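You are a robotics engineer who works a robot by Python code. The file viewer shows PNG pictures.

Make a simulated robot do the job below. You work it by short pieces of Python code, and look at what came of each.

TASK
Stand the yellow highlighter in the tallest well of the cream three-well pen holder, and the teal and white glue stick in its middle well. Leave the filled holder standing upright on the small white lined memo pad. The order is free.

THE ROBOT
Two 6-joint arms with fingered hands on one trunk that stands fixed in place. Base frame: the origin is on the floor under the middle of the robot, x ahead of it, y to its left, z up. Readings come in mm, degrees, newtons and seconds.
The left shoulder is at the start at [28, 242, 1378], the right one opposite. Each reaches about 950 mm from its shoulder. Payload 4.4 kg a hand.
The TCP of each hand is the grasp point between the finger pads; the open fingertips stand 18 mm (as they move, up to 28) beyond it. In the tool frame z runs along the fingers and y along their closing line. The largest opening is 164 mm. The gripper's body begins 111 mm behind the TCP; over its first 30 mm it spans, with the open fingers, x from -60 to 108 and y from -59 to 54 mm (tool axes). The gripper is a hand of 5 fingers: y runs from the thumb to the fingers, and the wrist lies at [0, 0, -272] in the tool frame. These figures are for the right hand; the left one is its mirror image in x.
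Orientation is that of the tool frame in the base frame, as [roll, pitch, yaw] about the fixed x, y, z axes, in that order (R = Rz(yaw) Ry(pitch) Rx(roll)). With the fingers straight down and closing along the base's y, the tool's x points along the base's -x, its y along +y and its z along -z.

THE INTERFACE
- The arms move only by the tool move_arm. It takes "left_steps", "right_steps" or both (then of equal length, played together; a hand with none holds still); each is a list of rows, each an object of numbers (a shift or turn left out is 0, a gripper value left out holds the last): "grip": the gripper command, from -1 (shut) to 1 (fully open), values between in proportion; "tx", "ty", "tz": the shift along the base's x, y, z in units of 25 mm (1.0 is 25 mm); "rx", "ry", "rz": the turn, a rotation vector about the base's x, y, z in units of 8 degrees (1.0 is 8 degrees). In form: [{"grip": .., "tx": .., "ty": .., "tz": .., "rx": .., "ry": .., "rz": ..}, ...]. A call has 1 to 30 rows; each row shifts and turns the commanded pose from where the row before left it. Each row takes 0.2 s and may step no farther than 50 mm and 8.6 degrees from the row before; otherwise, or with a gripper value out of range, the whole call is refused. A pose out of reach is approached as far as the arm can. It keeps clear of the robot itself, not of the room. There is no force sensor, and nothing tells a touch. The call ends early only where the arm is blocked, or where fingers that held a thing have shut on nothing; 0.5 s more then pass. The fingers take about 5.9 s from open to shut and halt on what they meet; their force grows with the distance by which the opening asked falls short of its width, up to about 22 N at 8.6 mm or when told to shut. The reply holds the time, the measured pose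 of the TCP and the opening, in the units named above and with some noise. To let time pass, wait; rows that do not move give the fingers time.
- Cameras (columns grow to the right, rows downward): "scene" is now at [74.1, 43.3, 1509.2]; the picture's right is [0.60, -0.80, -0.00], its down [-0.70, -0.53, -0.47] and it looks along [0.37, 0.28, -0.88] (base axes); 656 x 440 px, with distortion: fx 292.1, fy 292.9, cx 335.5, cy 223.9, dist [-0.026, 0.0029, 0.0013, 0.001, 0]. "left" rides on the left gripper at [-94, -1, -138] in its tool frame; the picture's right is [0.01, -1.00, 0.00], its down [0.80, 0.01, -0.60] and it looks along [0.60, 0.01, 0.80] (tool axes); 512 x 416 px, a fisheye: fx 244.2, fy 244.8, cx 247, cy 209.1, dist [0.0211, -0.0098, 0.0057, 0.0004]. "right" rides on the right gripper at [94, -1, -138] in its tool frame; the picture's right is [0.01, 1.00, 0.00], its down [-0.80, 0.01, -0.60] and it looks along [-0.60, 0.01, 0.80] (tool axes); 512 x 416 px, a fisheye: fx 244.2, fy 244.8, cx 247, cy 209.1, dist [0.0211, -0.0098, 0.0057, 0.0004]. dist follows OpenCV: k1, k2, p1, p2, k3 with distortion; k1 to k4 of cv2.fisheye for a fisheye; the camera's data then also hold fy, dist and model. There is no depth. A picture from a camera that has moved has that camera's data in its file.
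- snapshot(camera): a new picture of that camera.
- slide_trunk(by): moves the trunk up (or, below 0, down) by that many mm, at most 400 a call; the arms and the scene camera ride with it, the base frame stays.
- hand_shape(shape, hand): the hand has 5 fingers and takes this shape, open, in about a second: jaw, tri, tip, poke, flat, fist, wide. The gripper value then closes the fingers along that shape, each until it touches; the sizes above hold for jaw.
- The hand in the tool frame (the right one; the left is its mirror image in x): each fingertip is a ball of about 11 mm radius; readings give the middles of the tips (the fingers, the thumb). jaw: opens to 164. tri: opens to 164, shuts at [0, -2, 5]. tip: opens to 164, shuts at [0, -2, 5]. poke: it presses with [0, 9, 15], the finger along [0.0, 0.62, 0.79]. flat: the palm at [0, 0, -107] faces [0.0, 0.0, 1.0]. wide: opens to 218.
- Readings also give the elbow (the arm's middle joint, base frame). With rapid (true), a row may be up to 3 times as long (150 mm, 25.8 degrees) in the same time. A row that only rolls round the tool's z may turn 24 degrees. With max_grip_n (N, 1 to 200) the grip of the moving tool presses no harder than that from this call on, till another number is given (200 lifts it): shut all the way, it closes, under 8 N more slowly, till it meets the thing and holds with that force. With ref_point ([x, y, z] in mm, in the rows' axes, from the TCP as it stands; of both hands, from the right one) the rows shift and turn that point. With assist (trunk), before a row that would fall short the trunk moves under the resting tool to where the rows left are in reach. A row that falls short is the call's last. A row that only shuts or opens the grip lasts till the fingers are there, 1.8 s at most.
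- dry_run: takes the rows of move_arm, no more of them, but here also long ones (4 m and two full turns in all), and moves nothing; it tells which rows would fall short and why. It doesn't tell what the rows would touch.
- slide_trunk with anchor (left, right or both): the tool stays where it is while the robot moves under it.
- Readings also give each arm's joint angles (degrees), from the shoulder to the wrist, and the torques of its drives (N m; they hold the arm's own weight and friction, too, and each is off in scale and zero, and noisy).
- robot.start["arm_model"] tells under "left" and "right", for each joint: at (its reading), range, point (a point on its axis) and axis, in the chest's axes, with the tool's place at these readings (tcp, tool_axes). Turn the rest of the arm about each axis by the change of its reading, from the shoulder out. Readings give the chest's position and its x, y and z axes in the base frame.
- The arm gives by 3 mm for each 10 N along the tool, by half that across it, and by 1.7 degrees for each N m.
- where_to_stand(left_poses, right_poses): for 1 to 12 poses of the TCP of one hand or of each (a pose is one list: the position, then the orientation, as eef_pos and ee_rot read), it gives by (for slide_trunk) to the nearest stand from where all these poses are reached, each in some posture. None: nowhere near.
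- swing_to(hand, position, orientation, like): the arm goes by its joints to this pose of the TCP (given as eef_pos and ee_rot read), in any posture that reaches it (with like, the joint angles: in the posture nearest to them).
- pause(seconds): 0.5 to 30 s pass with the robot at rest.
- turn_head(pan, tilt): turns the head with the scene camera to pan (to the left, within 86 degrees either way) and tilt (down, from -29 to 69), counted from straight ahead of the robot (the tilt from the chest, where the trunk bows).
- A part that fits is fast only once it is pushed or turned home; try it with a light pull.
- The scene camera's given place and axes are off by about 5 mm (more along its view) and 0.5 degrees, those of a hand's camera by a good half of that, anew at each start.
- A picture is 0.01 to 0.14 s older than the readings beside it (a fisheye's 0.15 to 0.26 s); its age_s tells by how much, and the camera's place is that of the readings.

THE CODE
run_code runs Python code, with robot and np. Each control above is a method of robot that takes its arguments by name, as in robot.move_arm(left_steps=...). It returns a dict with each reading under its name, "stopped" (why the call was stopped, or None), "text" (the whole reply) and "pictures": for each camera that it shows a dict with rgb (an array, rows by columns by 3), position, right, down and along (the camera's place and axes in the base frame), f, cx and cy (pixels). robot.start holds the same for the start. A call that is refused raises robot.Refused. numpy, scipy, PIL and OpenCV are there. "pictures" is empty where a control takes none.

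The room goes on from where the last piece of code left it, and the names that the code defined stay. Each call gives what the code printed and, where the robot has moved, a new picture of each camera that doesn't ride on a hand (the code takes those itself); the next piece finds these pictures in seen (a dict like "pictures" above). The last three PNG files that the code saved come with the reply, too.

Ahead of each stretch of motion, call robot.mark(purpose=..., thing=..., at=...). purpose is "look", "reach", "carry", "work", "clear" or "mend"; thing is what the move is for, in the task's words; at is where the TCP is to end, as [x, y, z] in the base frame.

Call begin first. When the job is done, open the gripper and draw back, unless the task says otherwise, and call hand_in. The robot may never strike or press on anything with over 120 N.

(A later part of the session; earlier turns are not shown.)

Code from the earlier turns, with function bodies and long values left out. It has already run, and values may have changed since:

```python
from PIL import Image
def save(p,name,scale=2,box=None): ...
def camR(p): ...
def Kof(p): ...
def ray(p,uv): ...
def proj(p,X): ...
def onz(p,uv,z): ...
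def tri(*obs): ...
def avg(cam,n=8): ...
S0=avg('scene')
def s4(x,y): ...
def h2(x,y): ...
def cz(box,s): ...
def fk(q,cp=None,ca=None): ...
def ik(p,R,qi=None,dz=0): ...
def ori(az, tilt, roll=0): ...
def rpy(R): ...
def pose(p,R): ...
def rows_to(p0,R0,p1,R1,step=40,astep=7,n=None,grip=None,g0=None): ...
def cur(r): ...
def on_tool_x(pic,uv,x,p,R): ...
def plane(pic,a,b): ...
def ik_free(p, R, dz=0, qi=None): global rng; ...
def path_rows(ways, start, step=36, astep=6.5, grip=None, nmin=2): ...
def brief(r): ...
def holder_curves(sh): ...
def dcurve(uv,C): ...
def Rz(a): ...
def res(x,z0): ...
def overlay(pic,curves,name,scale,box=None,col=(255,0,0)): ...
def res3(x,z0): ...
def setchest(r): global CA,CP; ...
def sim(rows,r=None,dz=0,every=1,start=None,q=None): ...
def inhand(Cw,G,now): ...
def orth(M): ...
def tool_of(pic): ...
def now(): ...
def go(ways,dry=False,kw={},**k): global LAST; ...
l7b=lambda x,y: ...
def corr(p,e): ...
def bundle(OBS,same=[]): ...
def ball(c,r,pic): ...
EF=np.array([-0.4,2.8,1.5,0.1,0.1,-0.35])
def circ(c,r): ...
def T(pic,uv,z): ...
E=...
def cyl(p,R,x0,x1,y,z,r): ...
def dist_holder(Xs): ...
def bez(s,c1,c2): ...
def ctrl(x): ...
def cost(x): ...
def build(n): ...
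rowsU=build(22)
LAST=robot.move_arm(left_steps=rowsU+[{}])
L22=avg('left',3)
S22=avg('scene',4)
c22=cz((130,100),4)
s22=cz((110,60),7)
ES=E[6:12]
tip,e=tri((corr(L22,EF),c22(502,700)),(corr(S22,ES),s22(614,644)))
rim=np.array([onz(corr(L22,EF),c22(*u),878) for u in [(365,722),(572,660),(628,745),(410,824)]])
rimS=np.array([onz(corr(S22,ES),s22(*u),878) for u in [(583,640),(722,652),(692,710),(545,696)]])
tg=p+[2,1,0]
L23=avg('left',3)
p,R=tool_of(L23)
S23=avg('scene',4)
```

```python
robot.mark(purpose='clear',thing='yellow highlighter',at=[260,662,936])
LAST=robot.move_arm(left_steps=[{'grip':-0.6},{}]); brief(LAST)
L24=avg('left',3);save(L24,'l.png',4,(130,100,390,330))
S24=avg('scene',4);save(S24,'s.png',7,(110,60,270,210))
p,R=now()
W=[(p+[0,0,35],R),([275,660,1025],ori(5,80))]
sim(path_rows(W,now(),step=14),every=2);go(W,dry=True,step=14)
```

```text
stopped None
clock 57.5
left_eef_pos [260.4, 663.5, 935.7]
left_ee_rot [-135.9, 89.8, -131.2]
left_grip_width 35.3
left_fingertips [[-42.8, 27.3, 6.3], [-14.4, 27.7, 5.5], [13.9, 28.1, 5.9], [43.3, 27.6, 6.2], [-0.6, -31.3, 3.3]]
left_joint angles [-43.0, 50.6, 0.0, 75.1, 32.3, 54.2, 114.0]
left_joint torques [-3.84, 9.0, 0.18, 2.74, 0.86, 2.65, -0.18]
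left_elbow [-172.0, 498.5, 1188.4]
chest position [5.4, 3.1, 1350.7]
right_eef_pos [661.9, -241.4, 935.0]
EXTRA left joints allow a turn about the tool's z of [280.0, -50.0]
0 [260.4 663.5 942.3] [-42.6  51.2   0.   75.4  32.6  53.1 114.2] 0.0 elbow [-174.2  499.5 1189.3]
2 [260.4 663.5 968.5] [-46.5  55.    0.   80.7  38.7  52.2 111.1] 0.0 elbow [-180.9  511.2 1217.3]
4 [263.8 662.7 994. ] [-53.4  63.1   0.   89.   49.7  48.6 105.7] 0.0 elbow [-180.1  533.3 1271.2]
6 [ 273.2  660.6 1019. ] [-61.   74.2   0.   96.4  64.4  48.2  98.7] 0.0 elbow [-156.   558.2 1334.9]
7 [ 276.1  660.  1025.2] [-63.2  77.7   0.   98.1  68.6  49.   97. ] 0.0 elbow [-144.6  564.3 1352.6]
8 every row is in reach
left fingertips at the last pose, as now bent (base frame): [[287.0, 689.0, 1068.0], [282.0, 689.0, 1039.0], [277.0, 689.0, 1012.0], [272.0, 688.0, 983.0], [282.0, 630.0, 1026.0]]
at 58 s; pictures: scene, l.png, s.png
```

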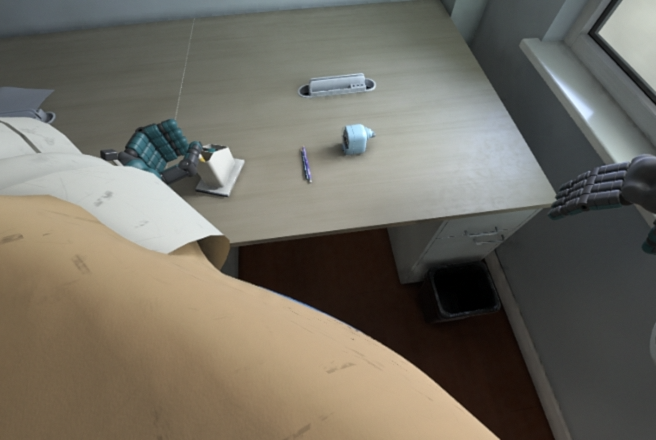

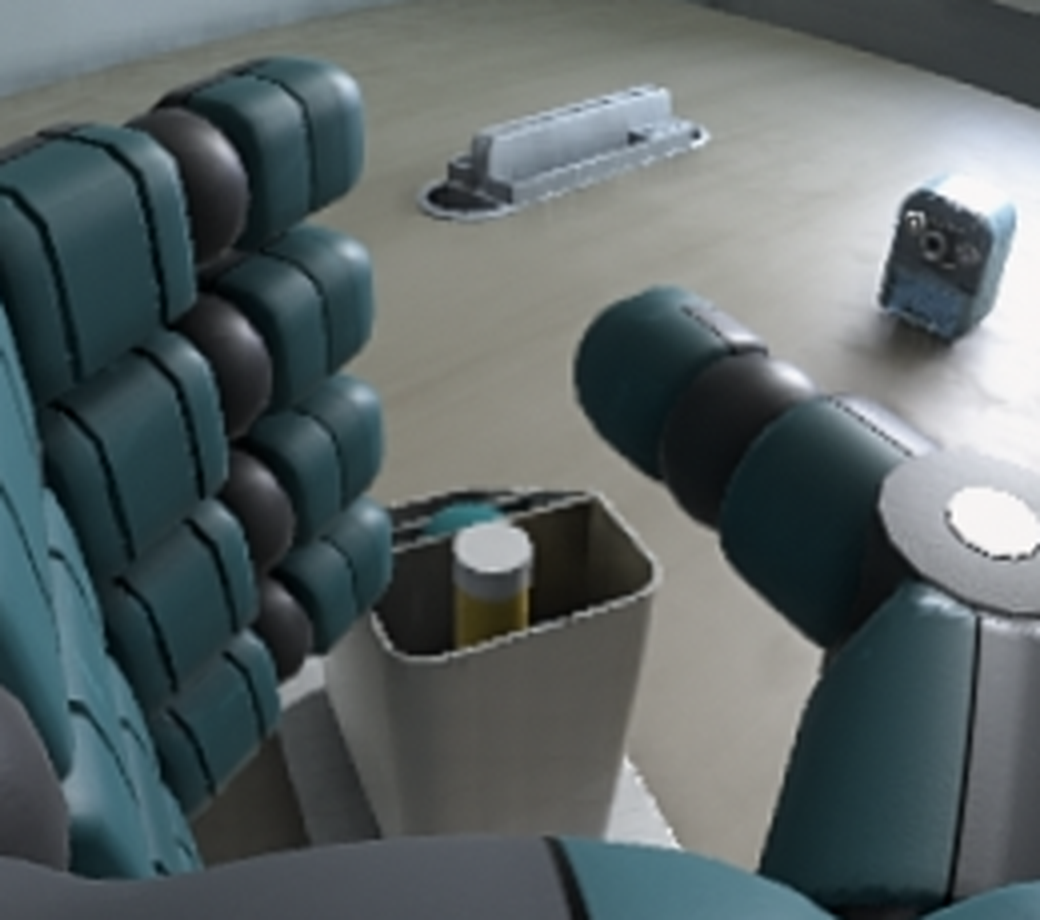

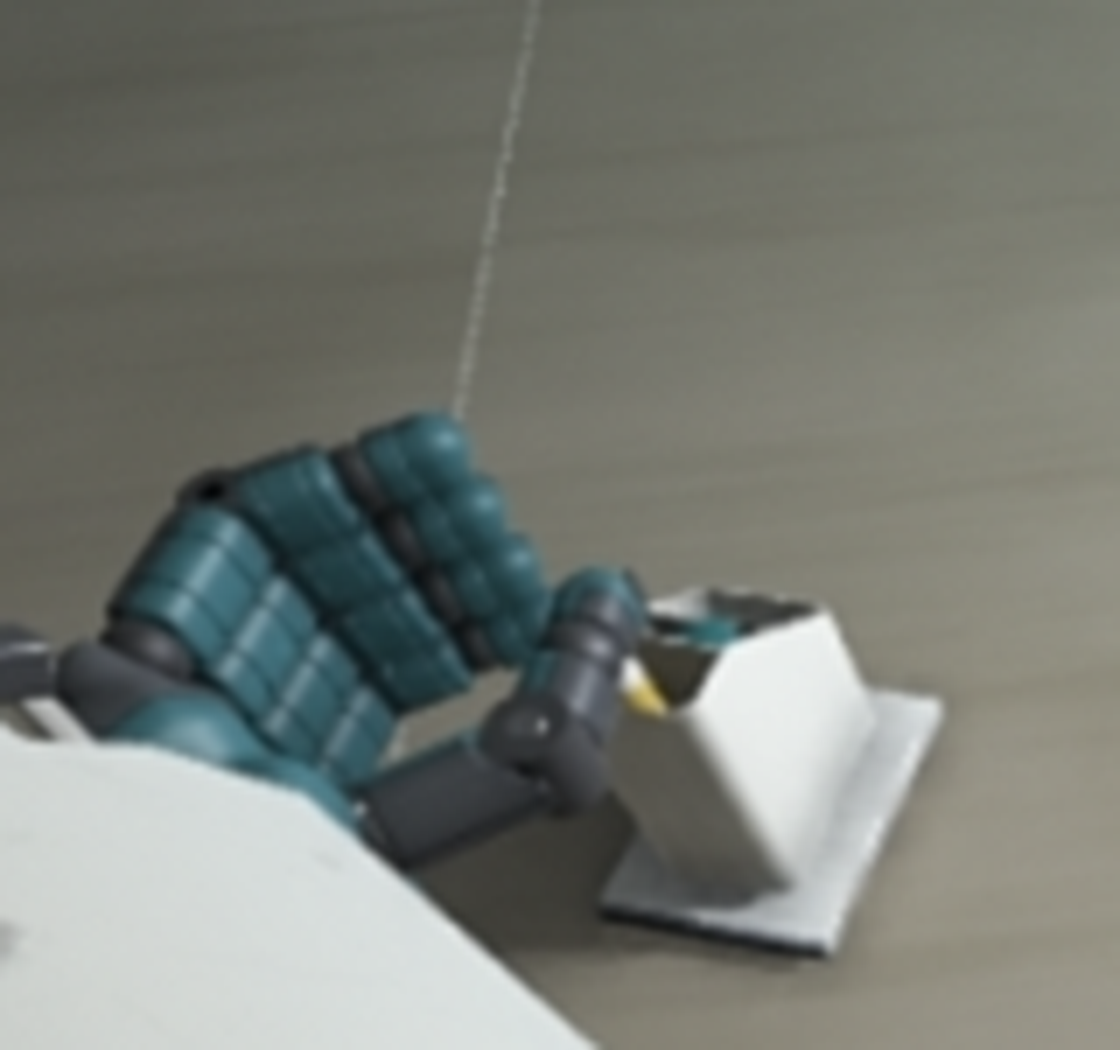

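```python
p,R=now()
W=[(p+[0,0,108],R)]
go(W,dry=True,step=16)
robot.mark(purpose='clear',thing='yellow highlighter',at=(p+[0,0,108]).tolist())
rows=path_rows(W,(p,R),step=14,grip=1)+[{'grip':1},{'grip':1}]
LAST=robot.move_arm(left_steps=rows);brief(LAST)
LAST=robot.pause(seconds=1.5);print(LAST['left_grip_width'])
L25=avg('left',3);save(L25,'l.png',4,(130,120,390,330))
S25=avg('scene',4);save(S25,'s.png',10,(165,120,270,215))
Image.fromarray(np.vstack([np.array(Image.fromarray(s_['rgb']).crop((170,55,450,250)).resize((840,585),Image.LANCZOS)) for s_ in (S0,S25)])).save('cmp.png')
```

```text
8 every row is in reach
left fingertips at the last pose, as now bent (base frame): [[264.0, 692.0, 1088.0], [264.0, 692.0, 1059.0], [264.0, 692.0, 1031.0], [264.0, 692.0, 1002.0], [266.0, 633.0, 1045.0]]
stopped None
clock 59.9
left_eef_pos [260.7, 663.7, 1044.4]
left_ee_rot [-148.1, 89.7, -143.5]
left_grip_width 164.1
left_fingertips [[-43.1, 93.8, 6.9], [-14.4, 94.2, 6.2], [13.1, 93.1, 7.0], [42.8, 94.3, 7.3], [-0.1, -96.5, 2.8]]
left_joint angles [-61.4, 70.7, 0.0, 94.3, 61.0, 58.1, 100.3]
left_joint torques [-3.5, 6.34, -0.1, 0.04, 0.15, 2.92, -0.22]
left_elbow [-166.8, 546.5, 1323.0]
chest position [5.3, 3.4, 1350.7]
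right_eef_pos [661.8, -241.3, 935.1]
EXTRA left joints allow a turn about the tool's z of [270.0, -70.0]
164.1
at 61 s; pictures: scene, l.png, s.png, cmp.png
```

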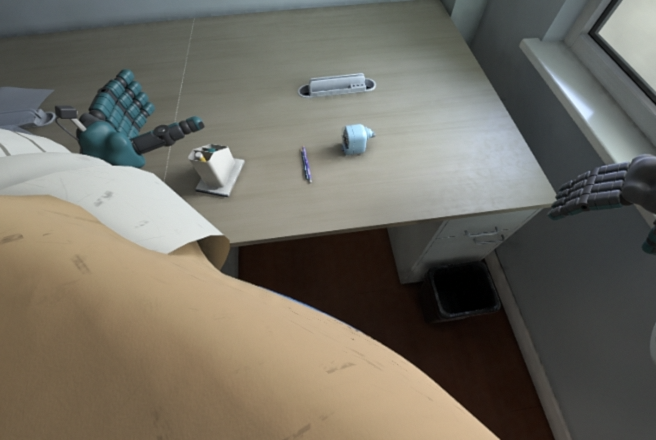

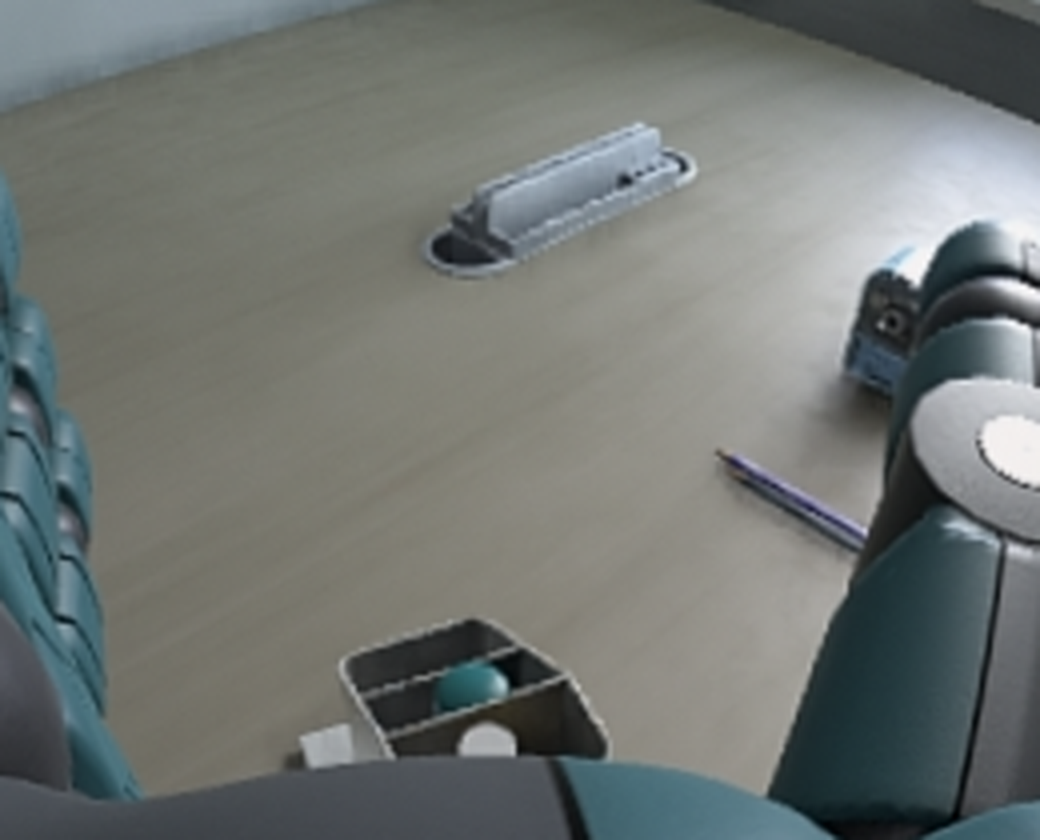

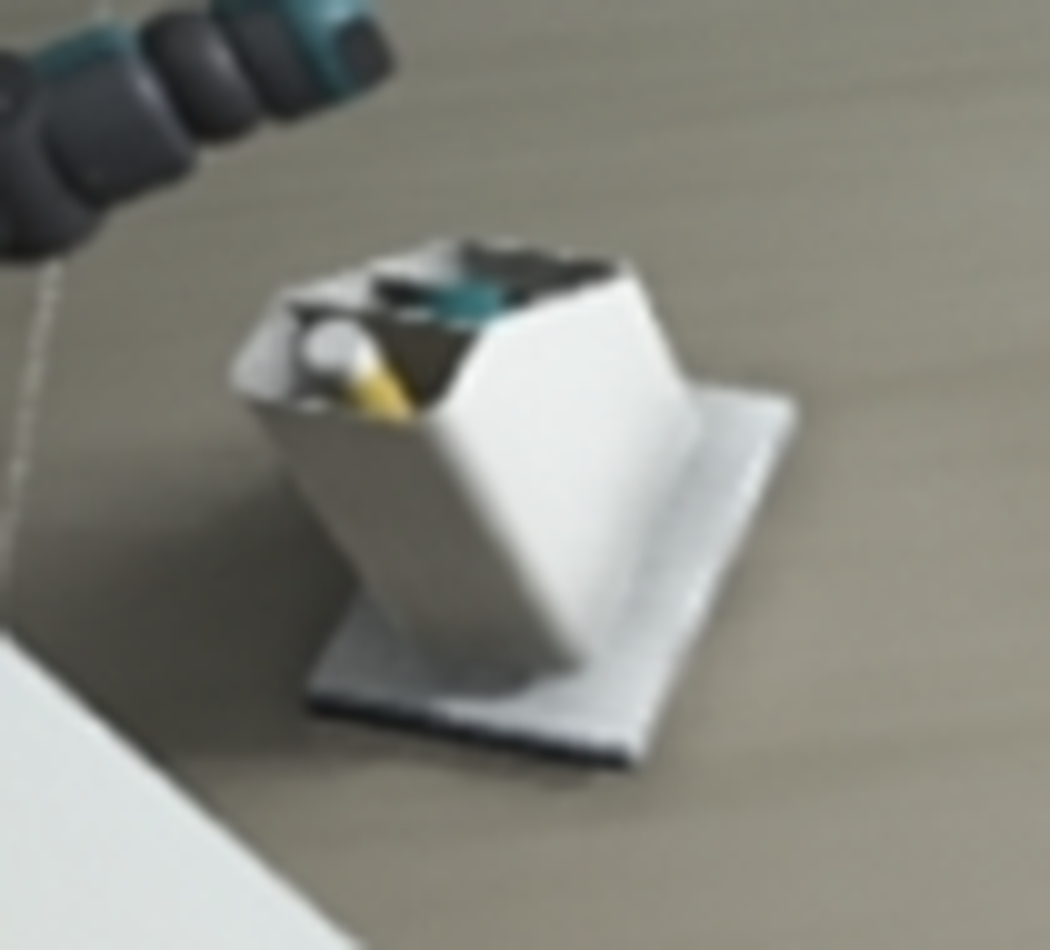

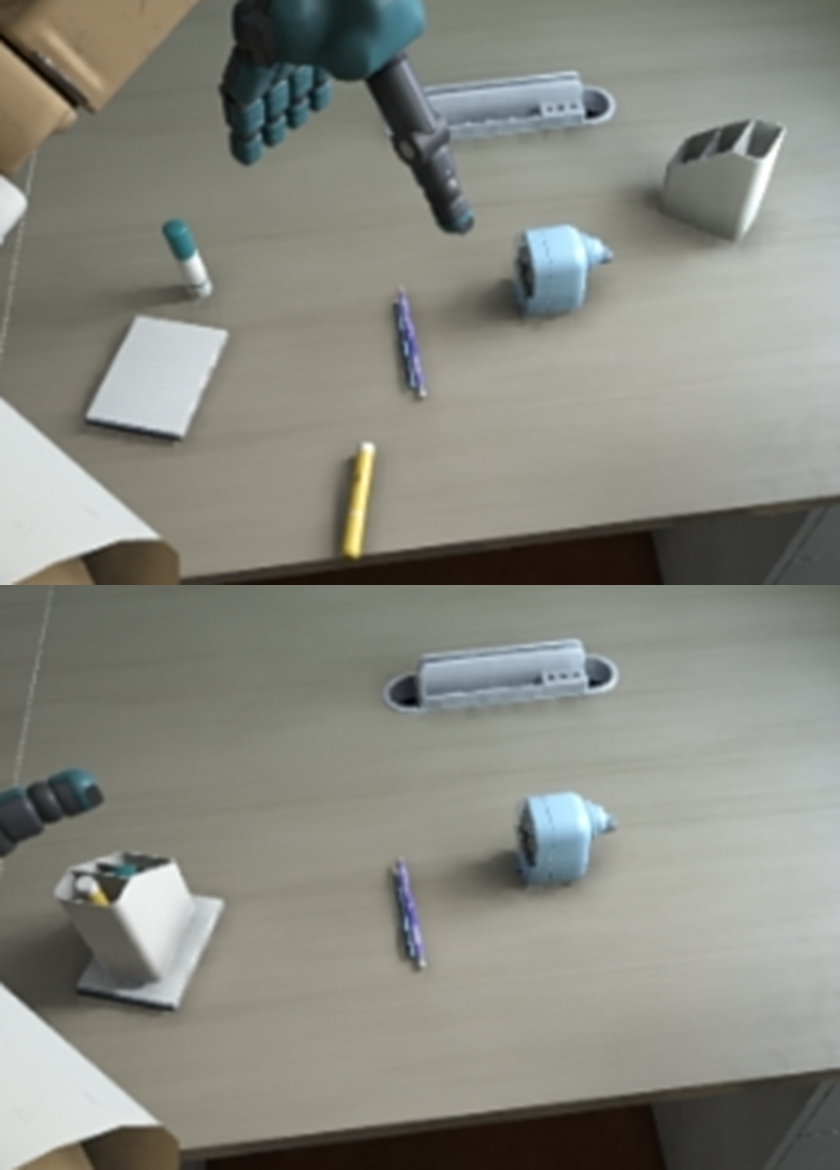

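Request:
hand_in()

```text
Handed in.
```

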